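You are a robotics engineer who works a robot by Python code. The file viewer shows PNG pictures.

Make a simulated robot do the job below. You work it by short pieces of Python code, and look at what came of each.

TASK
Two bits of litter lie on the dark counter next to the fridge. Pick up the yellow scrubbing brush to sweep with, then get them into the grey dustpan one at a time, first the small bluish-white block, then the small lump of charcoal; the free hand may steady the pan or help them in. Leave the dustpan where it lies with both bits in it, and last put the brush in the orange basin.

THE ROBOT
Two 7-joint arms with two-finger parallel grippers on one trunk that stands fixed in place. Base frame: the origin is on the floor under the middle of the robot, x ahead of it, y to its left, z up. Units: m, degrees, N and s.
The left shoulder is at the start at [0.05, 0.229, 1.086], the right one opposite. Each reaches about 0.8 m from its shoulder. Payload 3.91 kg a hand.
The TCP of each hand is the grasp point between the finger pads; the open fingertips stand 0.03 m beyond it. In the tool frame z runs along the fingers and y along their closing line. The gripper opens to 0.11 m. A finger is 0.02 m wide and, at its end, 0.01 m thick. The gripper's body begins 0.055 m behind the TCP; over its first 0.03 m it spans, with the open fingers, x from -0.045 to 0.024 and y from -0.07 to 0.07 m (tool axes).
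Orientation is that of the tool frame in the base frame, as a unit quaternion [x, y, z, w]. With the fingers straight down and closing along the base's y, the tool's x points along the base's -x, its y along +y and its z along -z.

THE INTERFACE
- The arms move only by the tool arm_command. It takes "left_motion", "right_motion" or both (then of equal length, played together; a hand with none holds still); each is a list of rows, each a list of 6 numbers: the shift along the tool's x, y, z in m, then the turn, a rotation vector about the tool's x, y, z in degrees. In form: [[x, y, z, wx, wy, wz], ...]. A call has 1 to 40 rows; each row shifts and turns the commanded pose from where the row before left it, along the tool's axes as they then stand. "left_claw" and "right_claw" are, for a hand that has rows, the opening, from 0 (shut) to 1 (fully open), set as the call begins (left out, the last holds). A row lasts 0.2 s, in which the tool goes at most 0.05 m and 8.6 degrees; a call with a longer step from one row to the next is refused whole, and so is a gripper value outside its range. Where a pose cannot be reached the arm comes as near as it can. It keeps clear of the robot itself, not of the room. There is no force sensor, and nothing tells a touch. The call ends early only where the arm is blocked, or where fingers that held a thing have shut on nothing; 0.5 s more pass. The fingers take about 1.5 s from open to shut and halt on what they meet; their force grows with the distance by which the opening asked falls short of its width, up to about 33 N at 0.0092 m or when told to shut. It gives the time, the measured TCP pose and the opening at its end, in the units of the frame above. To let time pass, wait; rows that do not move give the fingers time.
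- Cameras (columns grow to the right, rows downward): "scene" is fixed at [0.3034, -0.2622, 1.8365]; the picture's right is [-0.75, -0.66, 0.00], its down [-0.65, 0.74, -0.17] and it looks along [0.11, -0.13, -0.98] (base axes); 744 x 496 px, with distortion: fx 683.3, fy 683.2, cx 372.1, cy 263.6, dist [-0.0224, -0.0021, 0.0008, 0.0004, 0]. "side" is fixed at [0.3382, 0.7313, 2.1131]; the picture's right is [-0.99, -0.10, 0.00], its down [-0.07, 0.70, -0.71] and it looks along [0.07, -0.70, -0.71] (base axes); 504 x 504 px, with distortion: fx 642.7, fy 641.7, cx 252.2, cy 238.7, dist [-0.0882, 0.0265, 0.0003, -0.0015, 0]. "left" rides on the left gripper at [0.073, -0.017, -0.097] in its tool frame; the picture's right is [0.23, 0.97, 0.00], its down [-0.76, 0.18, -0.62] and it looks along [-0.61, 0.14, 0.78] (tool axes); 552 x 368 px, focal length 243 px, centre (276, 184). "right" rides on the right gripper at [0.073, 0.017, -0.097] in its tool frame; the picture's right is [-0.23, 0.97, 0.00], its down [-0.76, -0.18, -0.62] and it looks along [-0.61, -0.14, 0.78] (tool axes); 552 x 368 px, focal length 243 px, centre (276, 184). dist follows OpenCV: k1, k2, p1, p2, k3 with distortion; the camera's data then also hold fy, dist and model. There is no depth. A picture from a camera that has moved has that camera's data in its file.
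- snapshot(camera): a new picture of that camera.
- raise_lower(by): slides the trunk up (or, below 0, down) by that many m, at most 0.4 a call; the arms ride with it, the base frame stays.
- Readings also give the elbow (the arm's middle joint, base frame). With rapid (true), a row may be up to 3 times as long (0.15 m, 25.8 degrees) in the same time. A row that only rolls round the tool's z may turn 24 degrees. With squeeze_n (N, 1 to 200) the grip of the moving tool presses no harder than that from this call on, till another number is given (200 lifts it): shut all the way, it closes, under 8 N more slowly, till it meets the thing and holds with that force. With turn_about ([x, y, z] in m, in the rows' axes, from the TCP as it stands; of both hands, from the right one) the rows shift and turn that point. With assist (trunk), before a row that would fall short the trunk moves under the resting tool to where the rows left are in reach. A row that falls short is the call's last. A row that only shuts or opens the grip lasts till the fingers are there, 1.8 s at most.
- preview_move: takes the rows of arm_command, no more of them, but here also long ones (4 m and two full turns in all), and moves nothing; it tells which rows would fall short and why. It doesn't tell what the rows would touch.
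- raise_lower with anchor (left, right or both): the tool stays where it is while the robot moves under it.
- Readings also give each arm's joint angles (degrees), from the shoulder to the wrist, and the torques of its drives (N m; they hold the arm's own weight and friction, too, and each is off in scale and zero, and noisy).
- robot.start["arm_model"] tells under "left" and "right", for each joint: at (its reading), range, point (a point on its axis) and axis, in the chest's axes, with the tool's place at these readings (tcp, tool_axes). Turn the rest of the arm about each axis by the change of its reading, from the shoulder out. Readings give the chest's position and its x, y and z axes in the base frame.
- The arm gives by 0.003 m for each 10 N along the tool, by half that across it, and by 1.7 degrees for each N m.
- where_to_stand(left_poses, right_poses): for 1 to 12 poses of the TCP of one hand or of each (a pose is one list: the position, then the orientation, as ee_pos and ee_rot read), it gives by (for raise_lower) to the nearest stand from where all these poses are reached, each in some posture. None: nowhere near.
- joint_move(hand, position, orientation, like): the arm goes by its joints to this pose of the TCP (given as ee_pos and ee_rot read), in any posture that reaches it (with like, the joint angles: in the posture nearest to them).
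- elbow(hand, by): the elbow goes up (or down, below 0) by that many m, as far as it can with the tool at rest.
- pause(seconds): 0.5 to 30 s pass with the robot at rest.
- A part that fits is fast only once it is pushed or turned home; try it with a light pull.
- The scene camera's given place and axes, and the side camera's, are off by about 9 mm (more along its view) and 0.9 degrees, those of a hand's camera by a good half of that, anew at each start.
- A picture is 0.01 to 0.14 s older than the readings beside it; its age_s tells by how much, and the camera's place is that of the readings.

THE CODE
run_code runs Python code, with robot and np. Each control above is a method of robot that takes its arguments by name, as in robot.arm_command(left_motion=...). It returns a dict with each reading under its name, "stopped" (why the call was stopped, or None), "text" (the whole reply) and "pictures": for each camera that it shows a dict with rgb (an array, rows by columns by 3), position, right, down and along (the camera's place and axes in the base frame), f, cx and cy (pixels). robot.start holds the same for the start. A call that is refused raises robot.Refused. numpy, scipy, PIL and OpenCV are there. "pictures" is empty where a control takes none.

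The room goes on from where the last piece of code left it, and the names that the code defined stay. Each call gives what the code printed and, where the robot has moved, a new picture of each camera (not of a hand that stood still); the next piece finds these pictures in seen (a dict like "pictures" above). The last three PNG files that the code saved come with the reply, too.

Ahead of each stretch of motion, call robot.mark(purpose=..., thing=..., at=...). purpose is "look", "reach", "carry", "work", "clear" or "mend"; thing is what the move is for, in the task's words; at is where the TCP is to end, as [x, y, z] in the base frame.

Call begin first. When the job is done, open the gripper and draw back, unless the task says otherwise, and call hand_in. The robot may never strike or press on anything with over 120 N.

Request:
begin()

```text
The code runs in /workdir/runs/start0.
clock: 0.0
left_ee_pos: [0.3488, -0.0525, 1.1504]
left_ee_rot: [-0.001, 1.0, 0.0, -0.001]
left_gripper_width: 0.11
left_joint angles: [115.9, 2.9, -71.9, 83.3, -64.8, 110.4, -90.7]
left_joint torques: [11.48, 2.76, 5.42, -2.07, -0.04, -0.02, 0.03]
left_elbow: [0.3265, 0.2288, 1.2277]
right_ee_pos: [0.2436, -0.3365, 1.0866]
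right_ee_rot: [0.0, 1.0, 0.001, 0.0]
right_gripper_width: 0.1099
right_joint angles: [23.3, 106.8, 13.9, 130.2, -52.3, 106.4, -135.6]
right_joint torques: [2.77, 11.15, 4.83, -3.86, 0.03, -0.04, 0.0]
right_elbow: [0.0308, -0.5264, 1.1812]
trunk travel left (down, up): [-0.306, 0.197]
chest position: [-0.0006, -0.0004, 1.0865]
chest axes: [[1.0, 0.0, 0.0], [0.0, 1.0, 0.0], [0.0, 0.0, 1.0]]
at 0 s; pictures: scene, right, left, side
```

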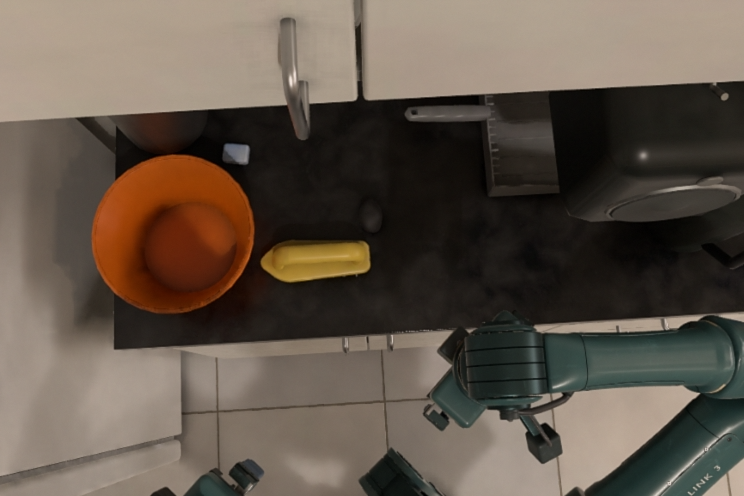

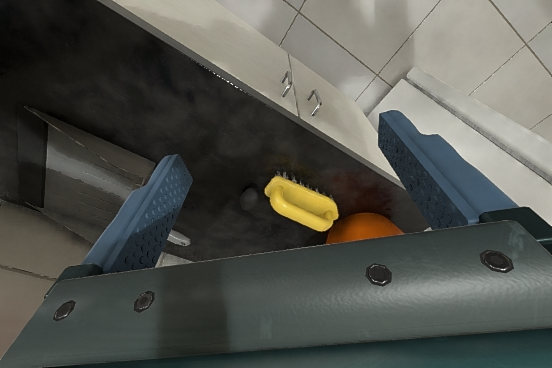

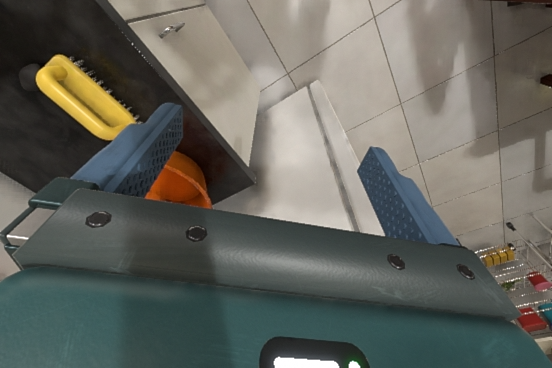

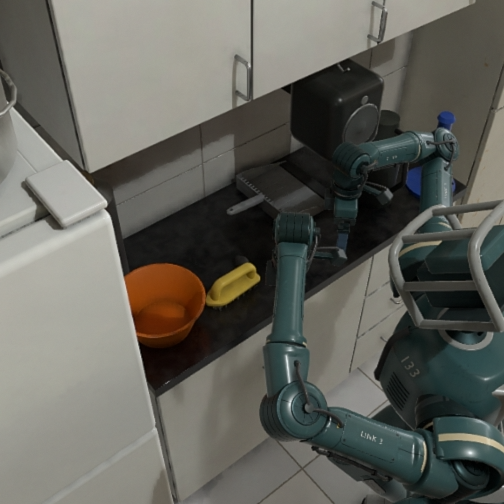

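```python
import cv2, os
from PIL import Image
S=robot.start
print(S.keys())
for k,p in S['pictures'].items():
    print(k,{a:(b if a!='rgb' else b.shape) for a,b in p.items()})
print(S['arm_model'])
def save(p,name,box=None,s=3,g=1.0):
    im=p['rgb']
    if box: im=im[box[1]:box[3],box[0]:box[2]]
    im=(255*(im/255.)**g).astype(np.uint8)
    Image.fromarray(cv2.resize(im,None,fx=s,fy=s,interpolation=cv2.INTER_CUBIC)).save(name)
P0=S['pictures']
save(P0['scene'],'a.png',s=2,g=0.55)
save(P0['side'],'b.png',(80,50,480,400),s=3.5,g=0.6)
save(P0['right'],'c.png',s=2.5,g=0.6)
```

```text
dict_keys(['stopped', 'text', 'clock', 'left_ee_pos', 'left_ee_rot', 'left_gripper_width', 'left_joint angles', 'left_joint torques', 'left_elbow', 'right_ee_pos', 'right_ee_rot', 'right_gripper_width', 'right_joint angles', 'right_joint torques', 'right_elbow', 'trunk travel left (down, up)', 'chest position', 'chest axes', 'pictures', 'arm_model'])
scene {'position': array([ 0.3034, -0.2622,  1.8365]), 'right': array([-0.7492, -0.6623,  0.    ]), 'down': array([-0.6524,  0.7379, -0.1728]), 'along': array([ 0.1145, -0.1295, -0.985 ]), 'f': 683.3, 'cx': 372.1, 'cy': 263.6, 'fy': 683.2, 'dist': array([-0.0224, -0.0021,  0.0008,  0.0004,  0.    ]), 'model': 'radial', 'age_s': 0.073, 'rgb': (496, 744, 3)}
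right {'position': array([ 0.1728, -0.319 ,  1.1851]), 'right': array([2.276e-01, 9.737e-01, 3.000e-04]), 'down': array([ 0.7616, -0.1783,  0.6231]), 'along': array([ 0.6068, -0.1416, -0.7822]), 'f': 243.1, 'cx': 276.0, 'cy': 184.0, 'age_s': 0.082, 'rgb': (368, 552, 3)}
left {'position': array([ 0.2754, -0.0695,  1.2476]), 'right': array([-0.2278,  0.9737, -0.0014]), 'down': array([0.7617, 0.179 , 0.6227]), 'along': array([ 0.6067,  0.1408, -0.7824]), 'f': 243.1, 'cx': 276.0, 'cy': 184.0, 'age_s': 0.086, 'rgb': (368, 552, 3)}
side {'position': array([0.3382, 0.7313, 2.1131]), 'right': array([-0.9946, -0.1042,  0.    ]), 'down': array([-0.0736,  0.7027, -0.7077]), 'along': array([ 0.0738, -0.7038, -0.7065]), 'f': 642.7, 'cx': 252.2, 'cy': 238.7, 'fy': 641.7, 'dist': array([-0.0882,  0.0265,  0.0003, -0.0015,  0.    ]), 'model': 'radial', 'age_s': 0.072, 'rgb': (504, 504, 3)}
{'left': {'at': [115.94, 2.9, -71.9, 83.28, -64.8, 110.43, -90.73], 'range': [[-66.0, 170.0], [-23.0, 147.0], [-147.0, 147.0], [2.0, 144.0], [-164.0, 164.0], [-115.0, 115.0], [-172.0, 172.0]], 'point': [[0.05, 0.1646, 0.0], [0.05, 0.229, 0.0], [0.1335, 0.2337, 0.0406], [0.3266, 0.2257, 0.1414], [0.3459, 0.139, 0.1829], [0.3485, -0.0521, 0.2542], [0.3485, -0.0522, 0.1992]], 'axis': [[0.0, -1.0, 0.0], [-0.4374, 0.0, 0.8993], [-0.8981, -0.0506, -0.4368], [0.4298, -0.3104, -0.8479], [-0.013, 0.9368, -0.3495], [0.9999, 0.0138, -0.0002], [0.0002, 0.0005, 1.0]], 'slides': [False, False, False, False, False, False, False], 'tcp': [0.3485, -0.0522, 0.0642], 'tool_axes': [[-1.0, -0.001, 0.0002], [-0.001, 1.0, -0.0005], [-0.0002, -0.0005, -1.0]]}, 'right': {'at': [23.25, 106.79, 13.92, 130.17, -52.3, 106.45, -135.63], 'range': [[-66.0, 170.0], [-23.0, 147.0], [-147.0, 147.0], [2.0, 144.0], [-164.0, 164.0], [-115.0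, 115.0], [-172.0, 172.0]], 'point': [[0.05, -0.1646, 0.0], [0.05, -0.229, 0.0], [0.0394, -0.318, 0.0247], [0.0307, -0.5244, 0.0942], [0.1051, -0.4737, 0.1331], [0.2449, -0.3369, 0.1909], [0.2449, -0.3369, 0.1359]], 'axis': [[0.0, -1.0, 0.0], [-0.9188, 0.0, -0.3948], [-0.1141, -0.9573, 0.2655], [-0.5879, 0.2805, 0.7588], [0.6855, 0.6707, 0.2832], [-0.6993, 0.7148, -0.0001], [0.0001, 0.0, -1.0]], 'slides': [False, False, False, False, False, False, False], 'tcp': [0.2449, -0.3369, 0.0009], 'tool_axes': [[-1.0, 0.0, -0.0001], [0.0, 1.0, 0.0], [0.0001, 0.0, -1.0]]}}
at 0 s; pictures: a.png, b.png, c.png
```

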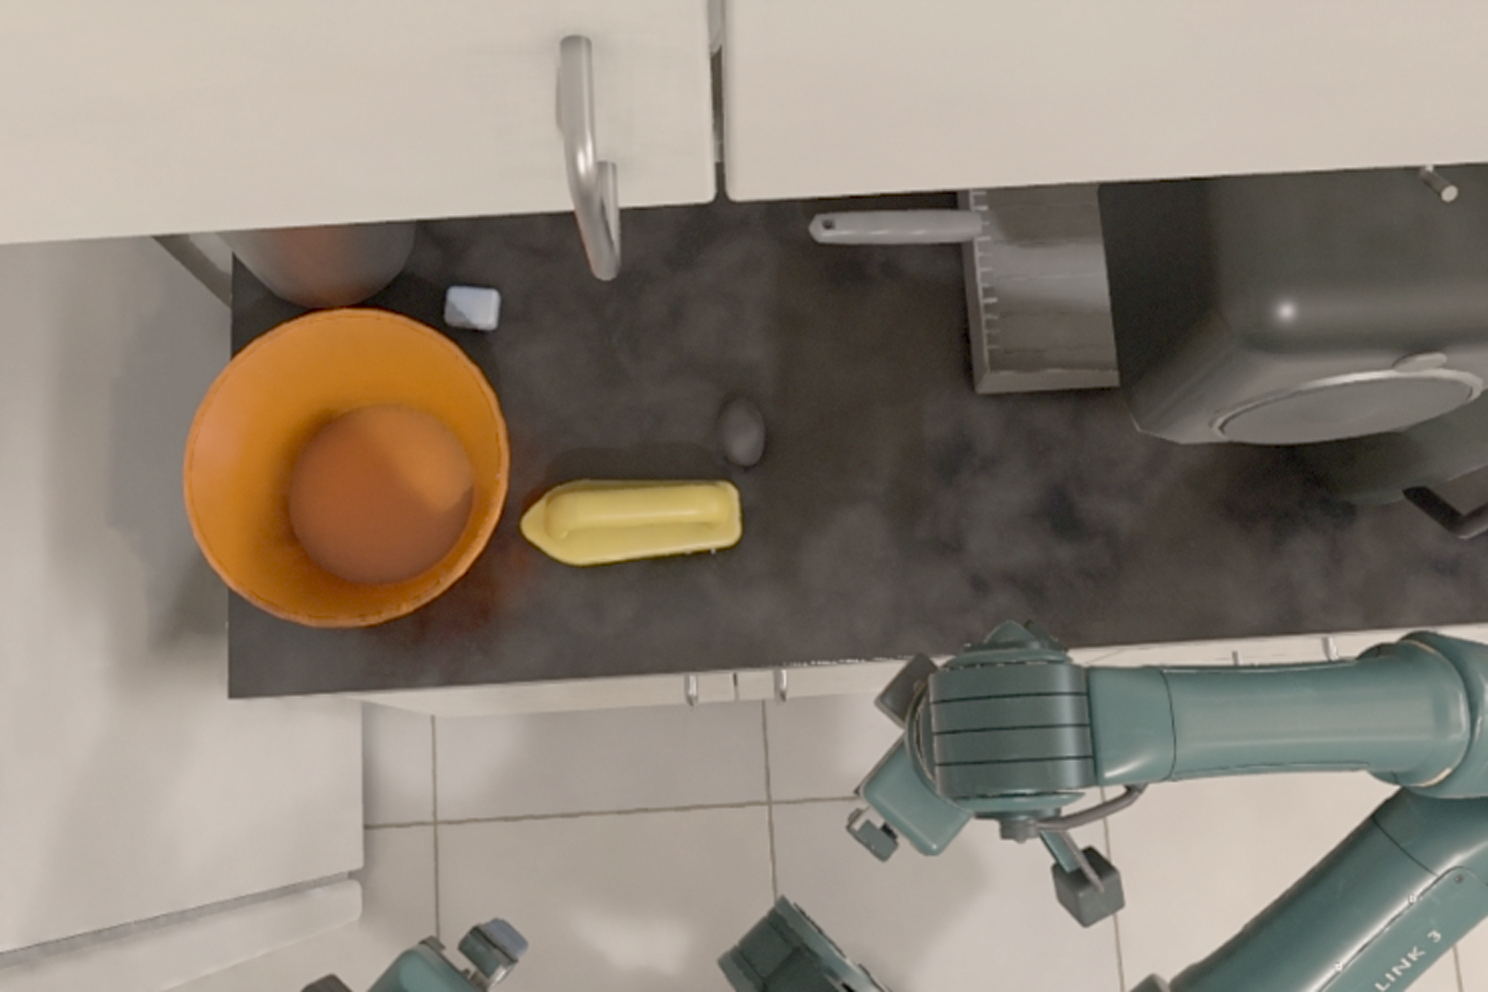

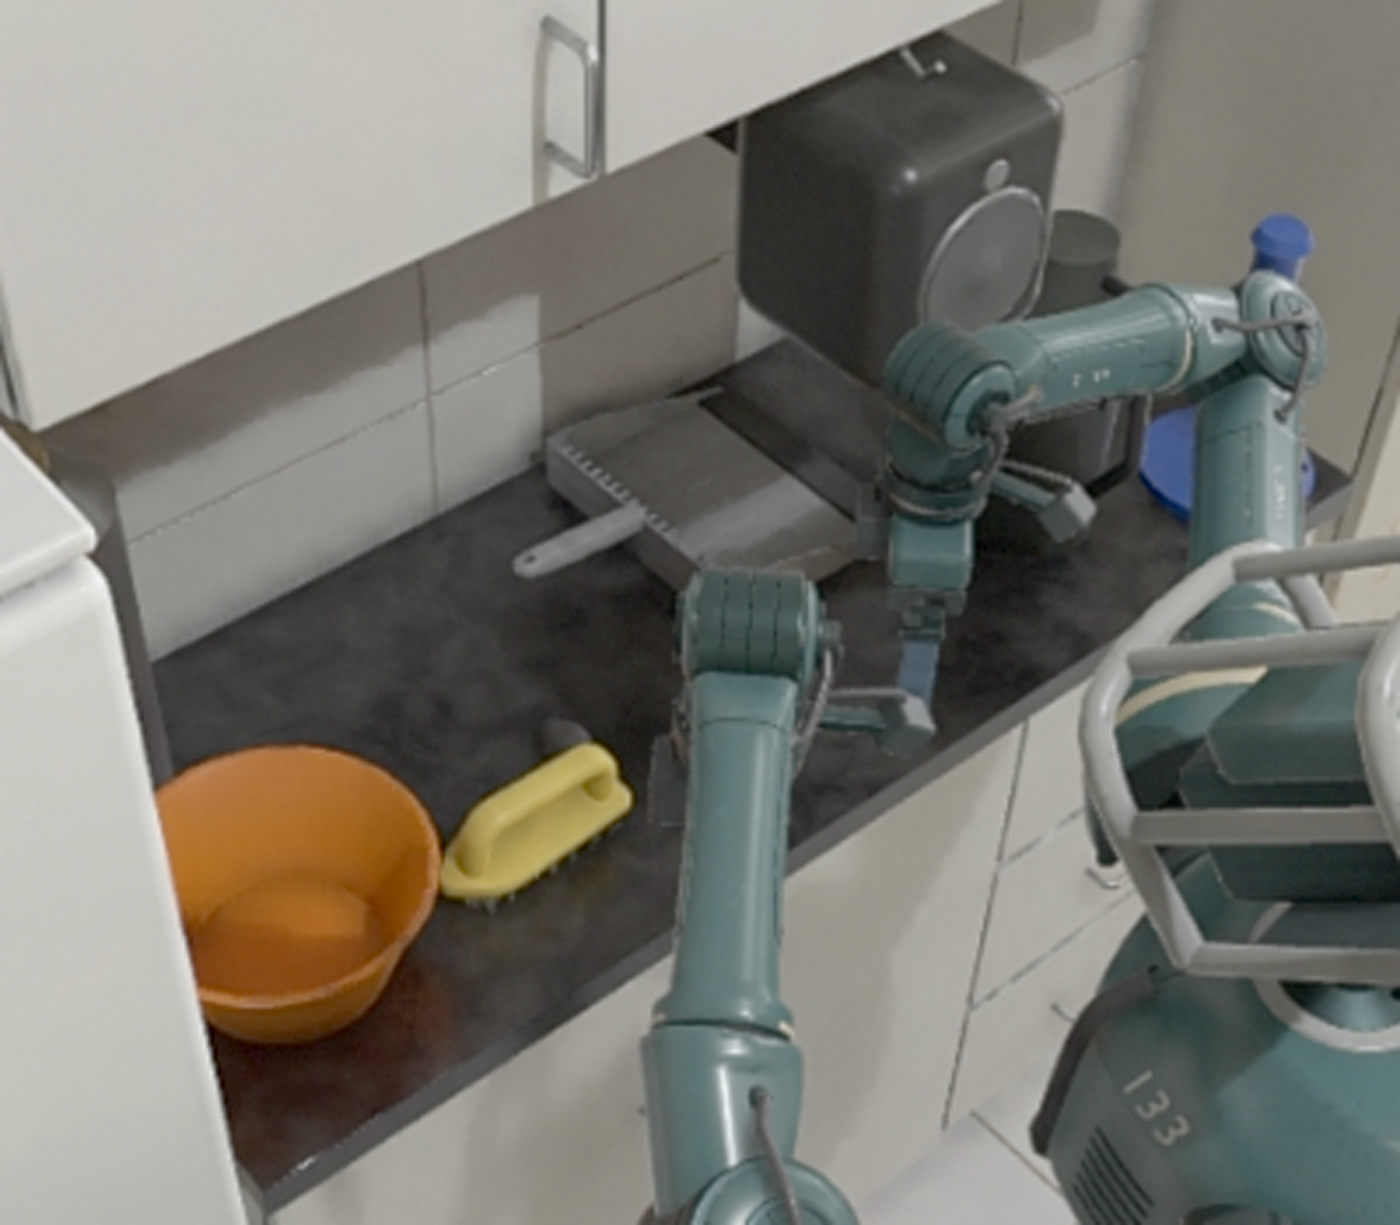

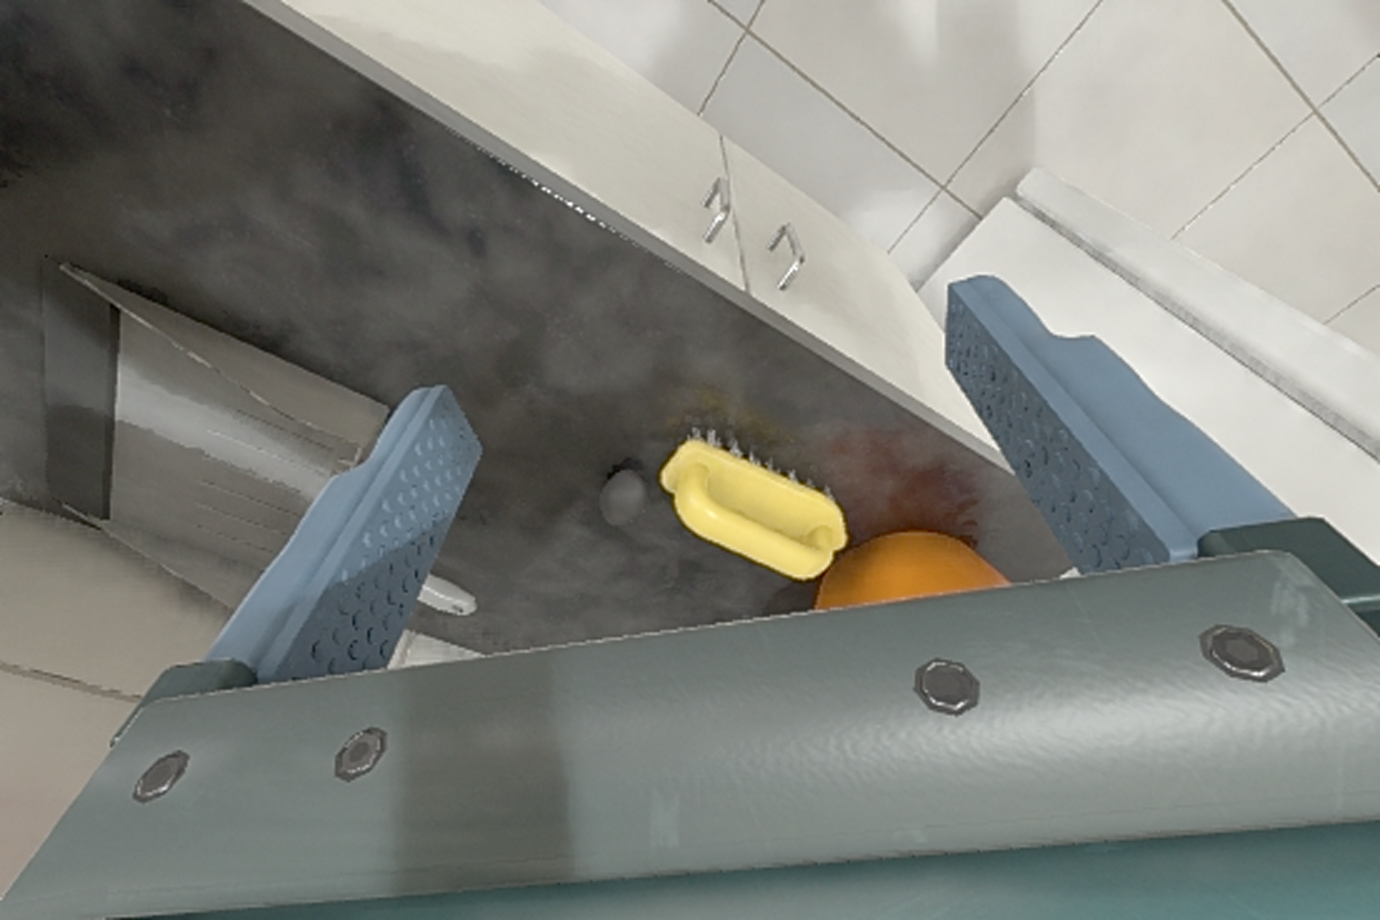

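```python
from scipy.spatial.transform import Rotation as Rot, Slerp
from scipy.optimize import least_squares
np.set_printoptions(precision=4,suppress=True,linewidth=160)
def camR(p): 
    R=np.array([p['right'],p['down'],p['along']]).T
    u,s,vt=np.linalg.svd(R); return u@vt
def K(p): return np.array([[p['f'],0,p['cx']],[0,p.get('fy',p['f']),p['cy']],[0,0,1.]])
def ray(p,uv):
    d=np.array(p.get('dist',np.zeros(5)),float)
    n=cv2.undistortPoints(np.array([[uv]],float),K(p),d)[0,0]
    v=camR(p)@np.array([n[0],n[1],1]); return np.array(p['position']),v/np.linalg.norm(v)
def proj(p,X):
    X=np.atleast_2d(X).astype(float); Y=(X-p['position'])@camR(p)
    d=np.array(p.get('dist',np.zeros(5)),float)
    return cv2.projectPoints(Y,np.zeros(3),np.zeros(3),K(p),d)[0][:,0]
def onz(p,uv,z):
    o,v=ray(p,uv); return o+v*(z-o[2])/v[2]
def tri(obs):
    A=np.zeros((3,3));b=np.zeros(3)
    for p,uv in obs:
        o,v=ray(p,uv);M=np.eye(3)-np.outer(v,v);A+=M;b+=M@o
    X=np.linalg.solve(A,b)
    return X,[np.round(proj(p,X)[0]-uv,1) for p,uv in obs]
def zoom(p,name,box,s=6,g=0.6,step=10,pts=None):
    im=p['rgb'][box[1]:box[3],box[0]:box[2]]
    im=(255*(im/255.)**g).astype(np.uint8)
    im=cv2.resize(im,None,fx=s,fy=s,interpolation=cv2.INTER_CUBIC).copy()
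    for x in range((box[0]//step+1)*step,box[2],step):
        X=int((x-box[0]+.5)*s); cv2.line(im,(X,0),(X,8),(255,255,0),1); cv2.putText(im,str(x),(X-12,20),0,0.38,(255,255,0),1)
    for y in range((box[1]//step+1)*step,box[3],step):
        Y=int((y-box[1]+.5)*s); cv2.line(im,(0,Y),(8,Y),(255,255,0),1); cv2.putText(im,str(y),(10,Y+4),0,0.38,(255,255,0),1)
    if pts is not None:
        for u in proj(p,pts):
            if np.all(np.abs(u)<5000): cv2.circle(im,(int((u[0]-box[0]+.5)*s),int((u[1]-box[1]+.5)*s)),2,(255,0,0),-1)
    Image.fromarray(im).save(name)
def avg(cam,n=6):
    ps=[robot.snapshot(camera=cam)['pictures'][cam] for i in range(n)]
    p=dict(ps[-1]); p['rgb']=np.mean([q['rgb'] for q in ps],0).round().astype(np.uint8); return p
zoom(P0['scene'],'a.png',(200,120,420,370),s=5)
zoom(P0['left'],'b.png',(0,0,280,220),s=5)
zoom(P0['right'],'c.png',(200,50,440,260),s=5)
```

```text
at 0 s; pictures: a.png, b.png, c.png
```

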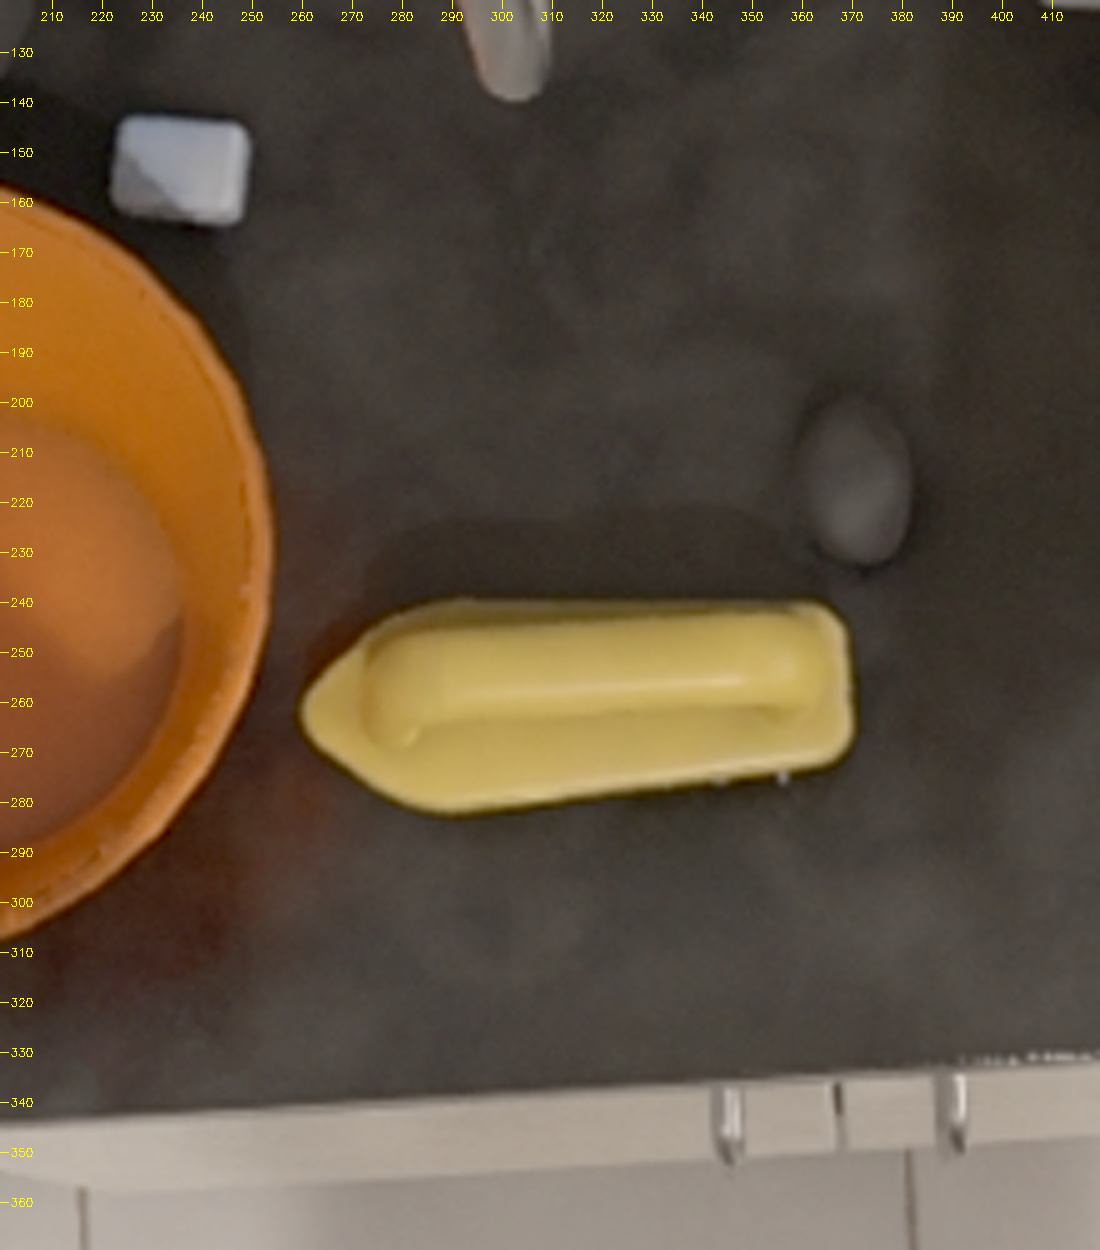

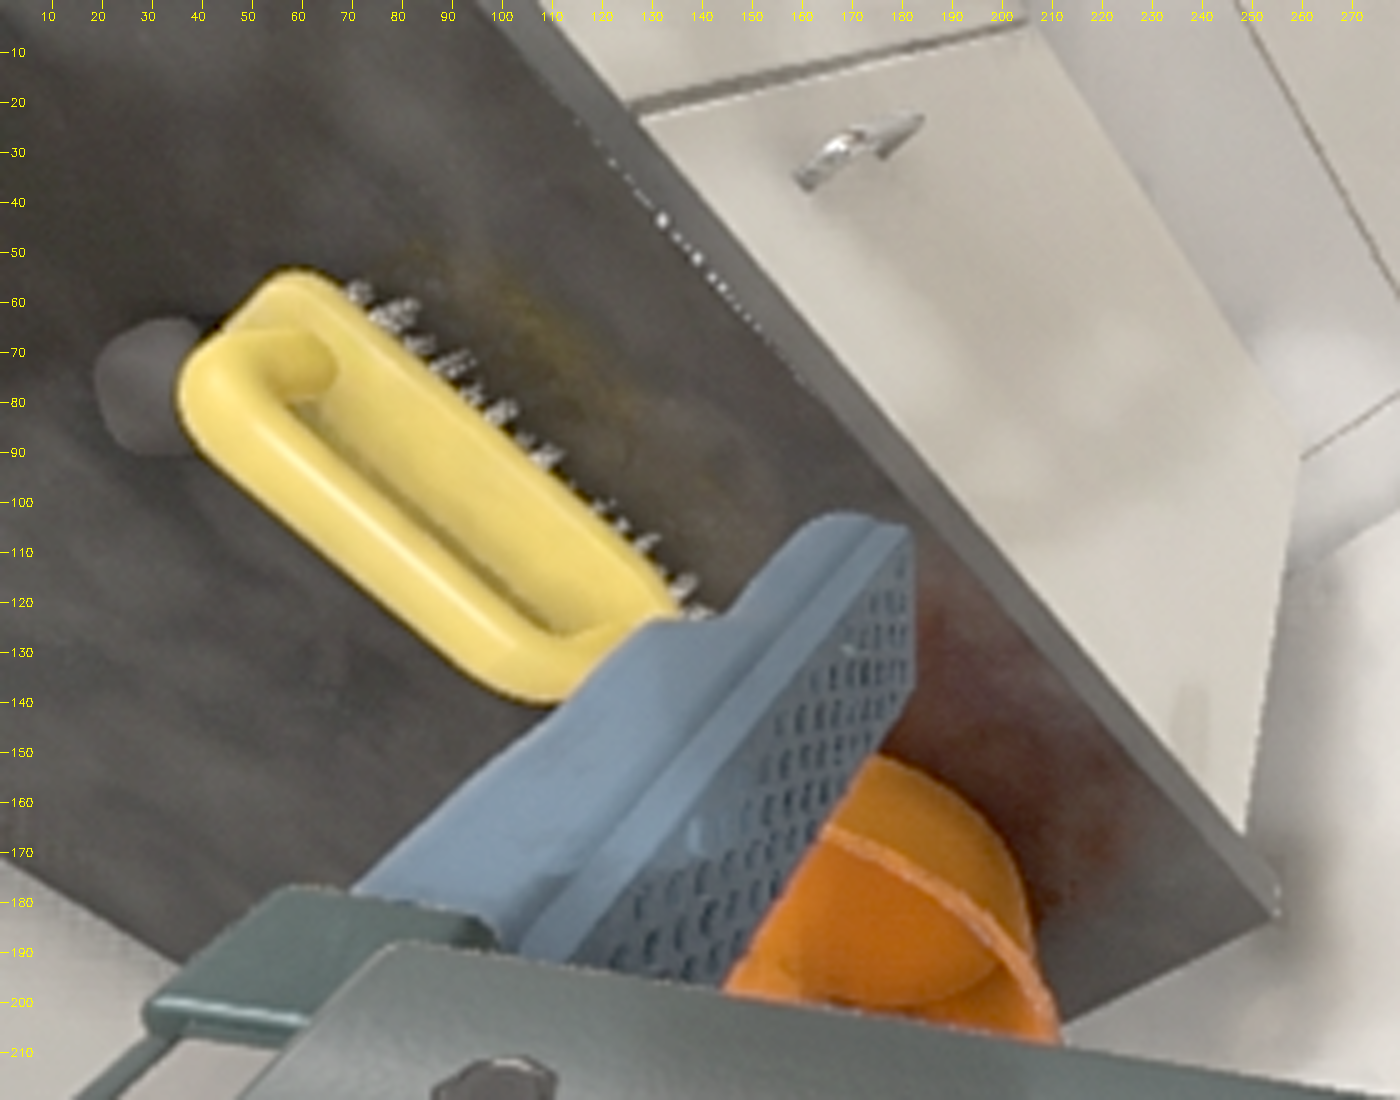

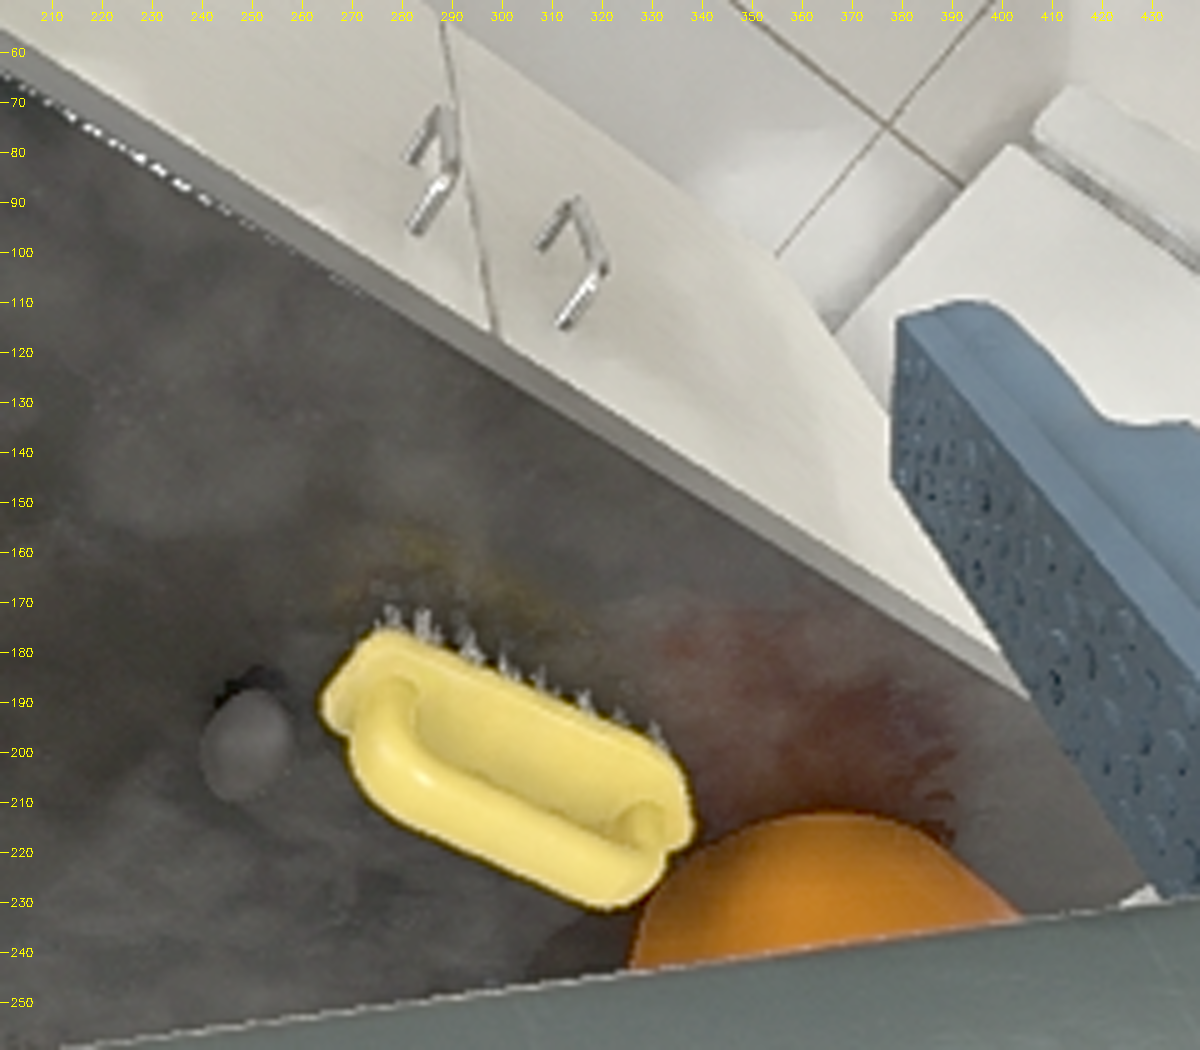

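```python
A0={c:avg(c,6) for c in ['scene','side','left','right']}
zoom(A0['scene'],'a.png',(390,60,744,300),s=4,g=0.5)
zoom(A0['side'],'b.png',(210,50,480,260),s=5.5,g=0.55)
zoom(A0['right'],'c.png',(0,70,230,300),s=5.5,g=0.5)
```

```text
at 0 s; pictures: a.png, b.png, c.png
```

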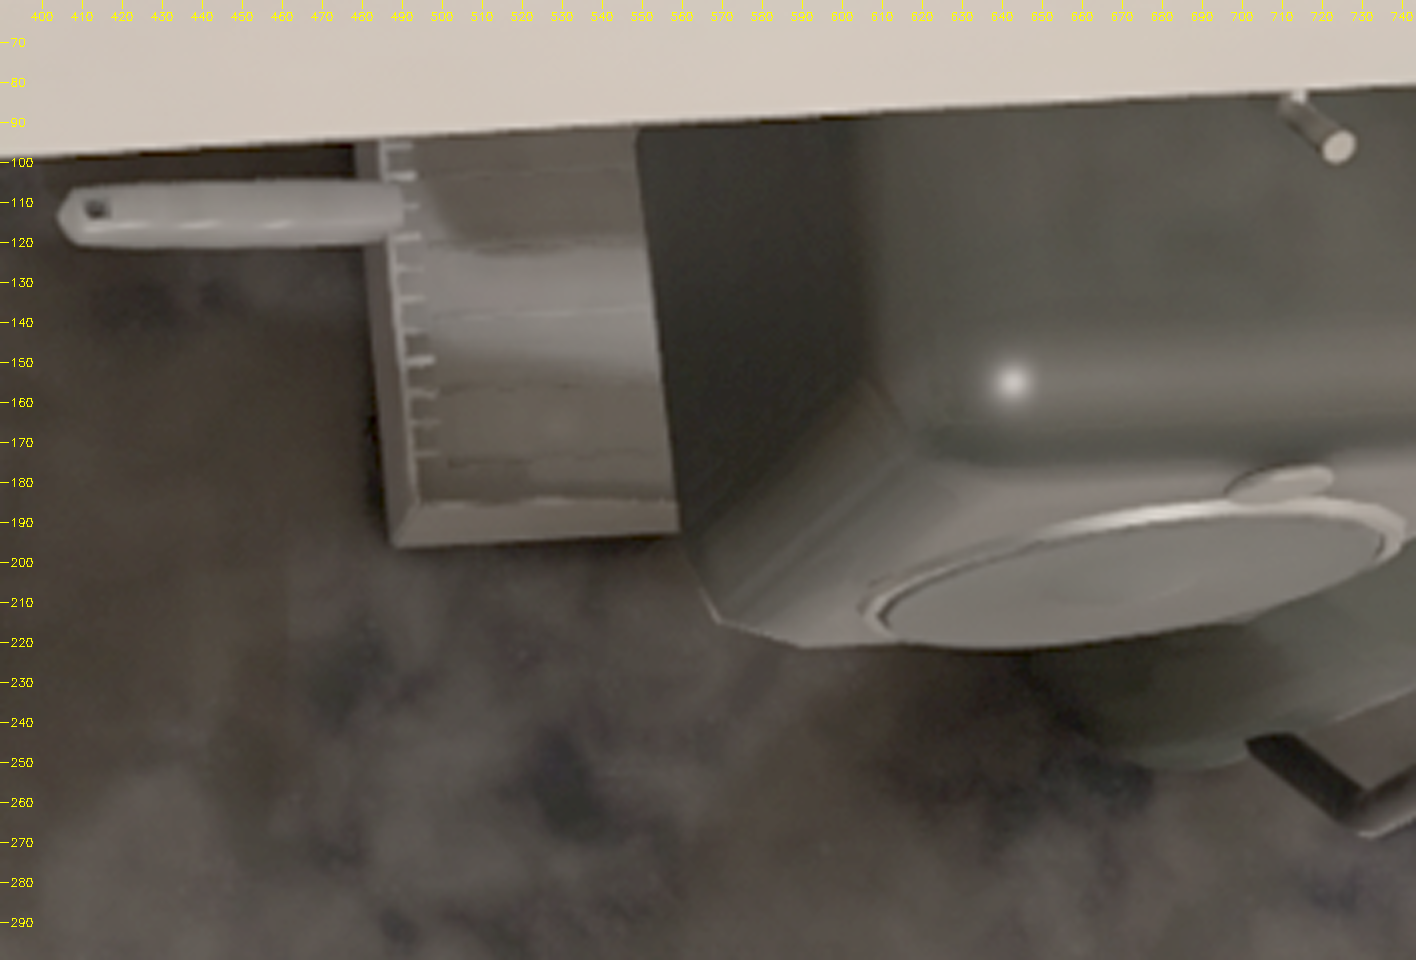

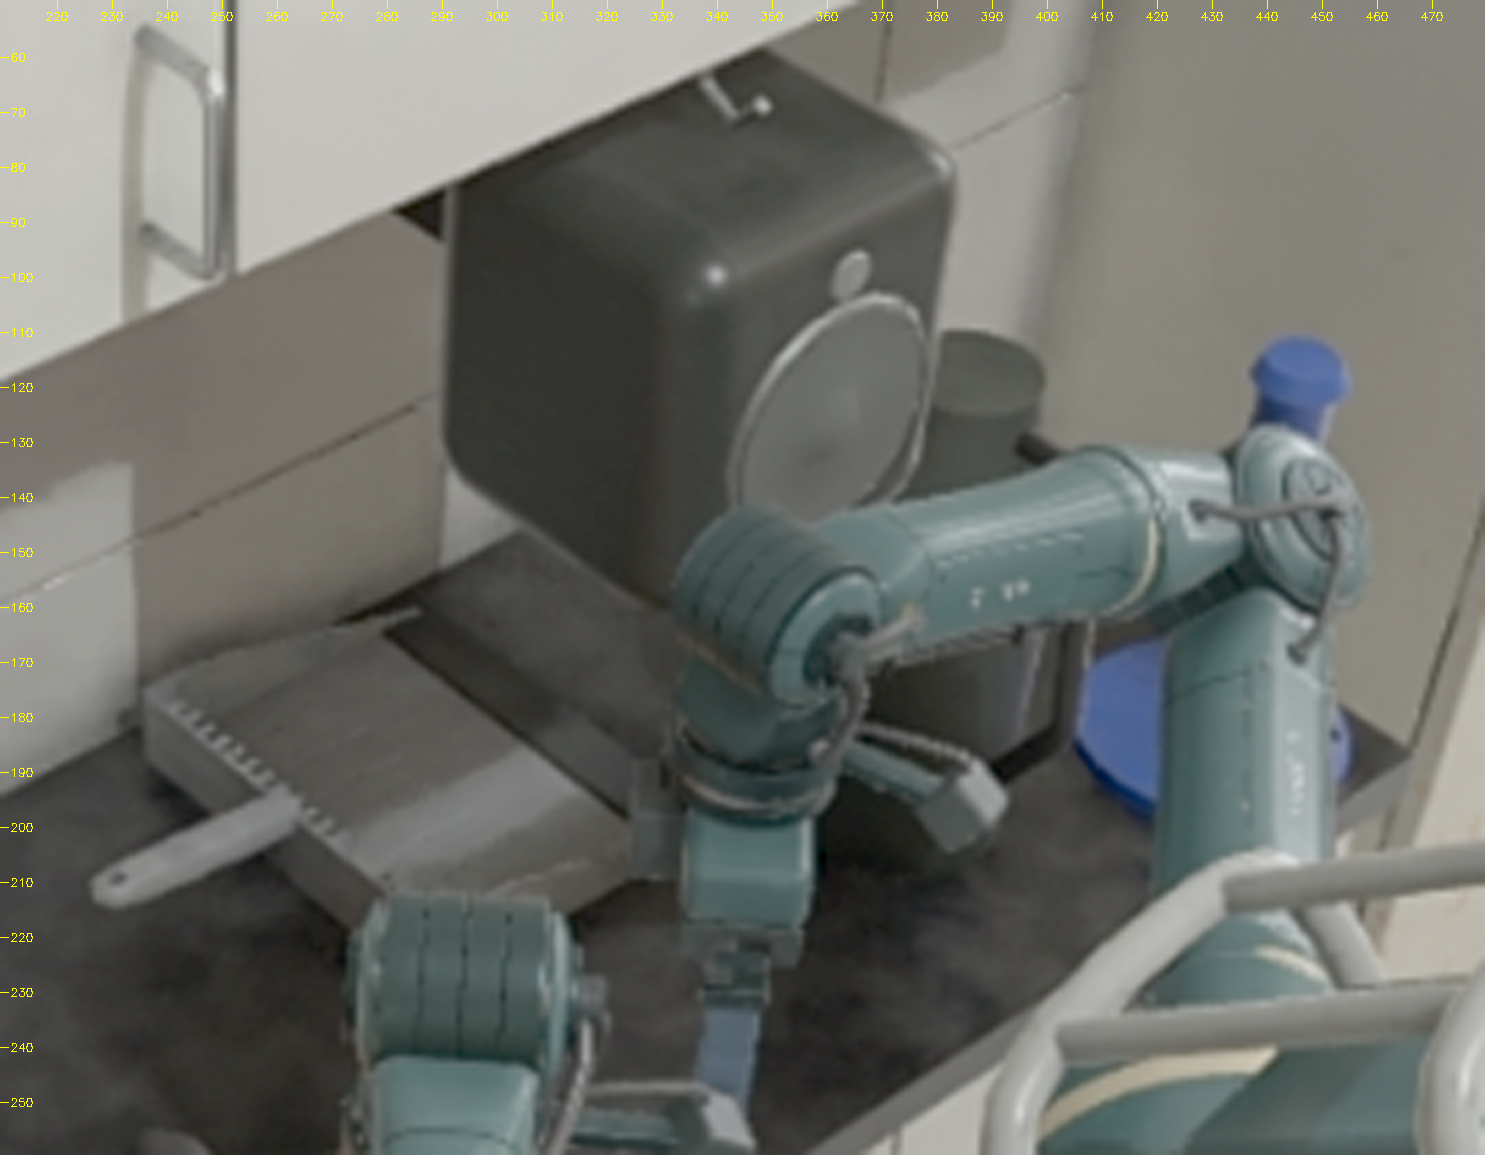

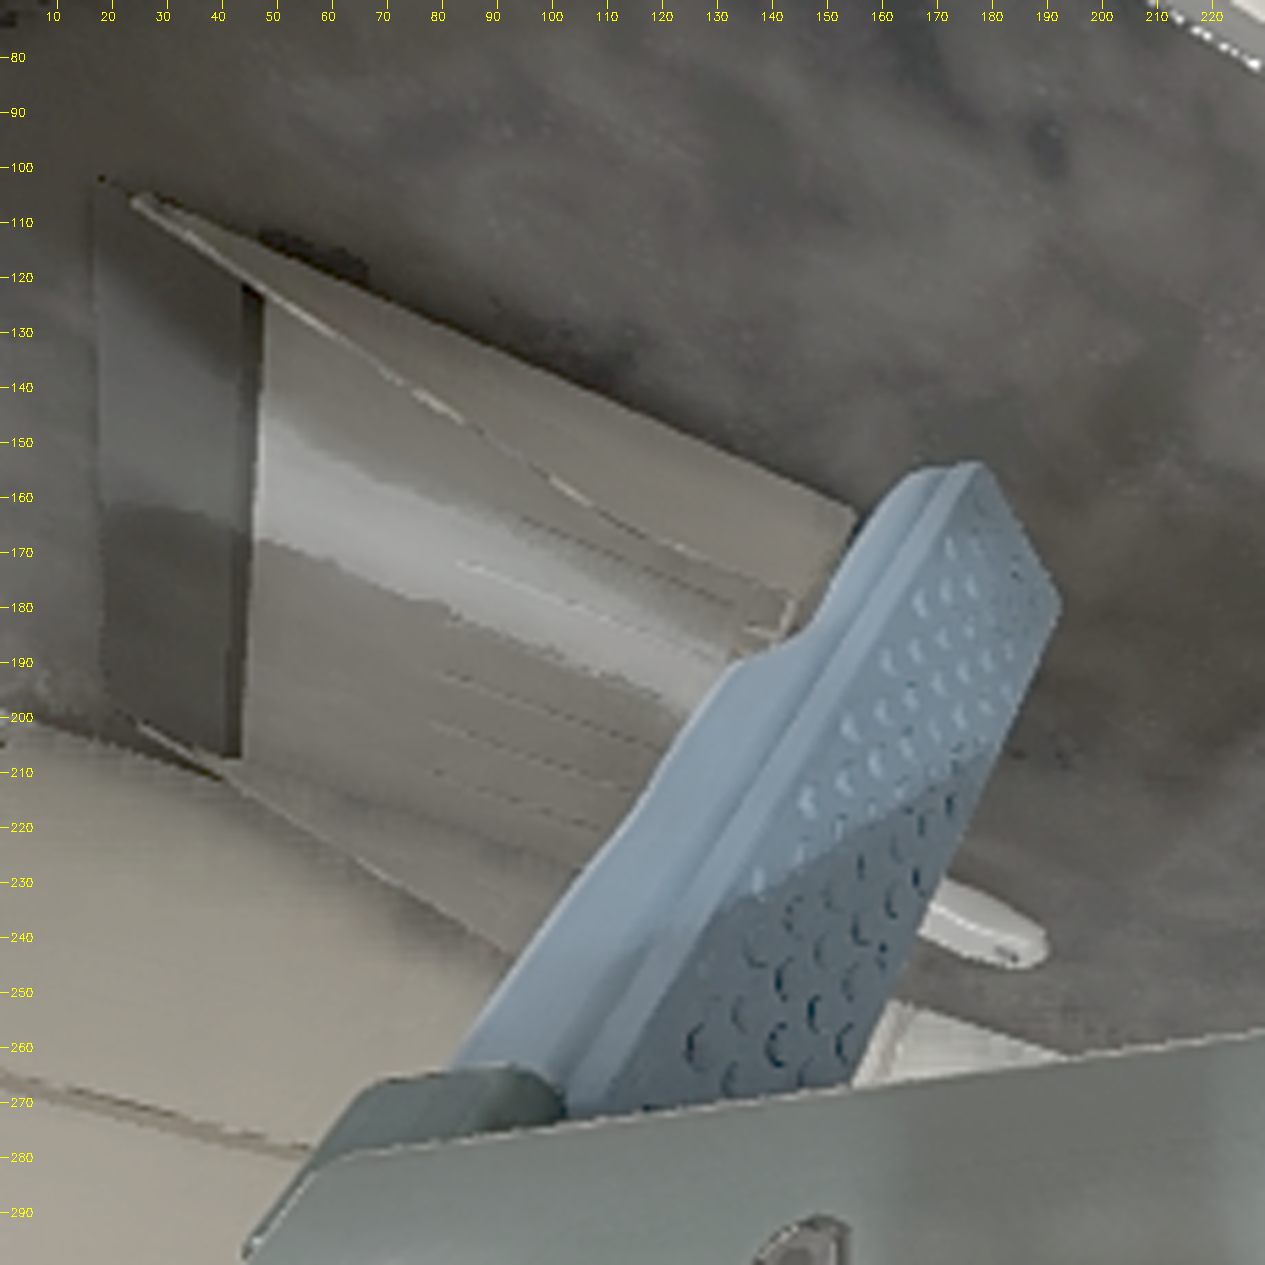

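```python
zoom(A0['side'],'a.png',(70,150,300,410),s=5,g=0.55)
zoom(A0['scene'],'b.png',(60,90,320,370),s=4.5,g=0.5)
zoom(A0['side'],'c.png',(0,0,504,504),s=2.5,g=0.8,step=50)
```

```text
at 0 s; pictures: a.png, b.png, c.png
```

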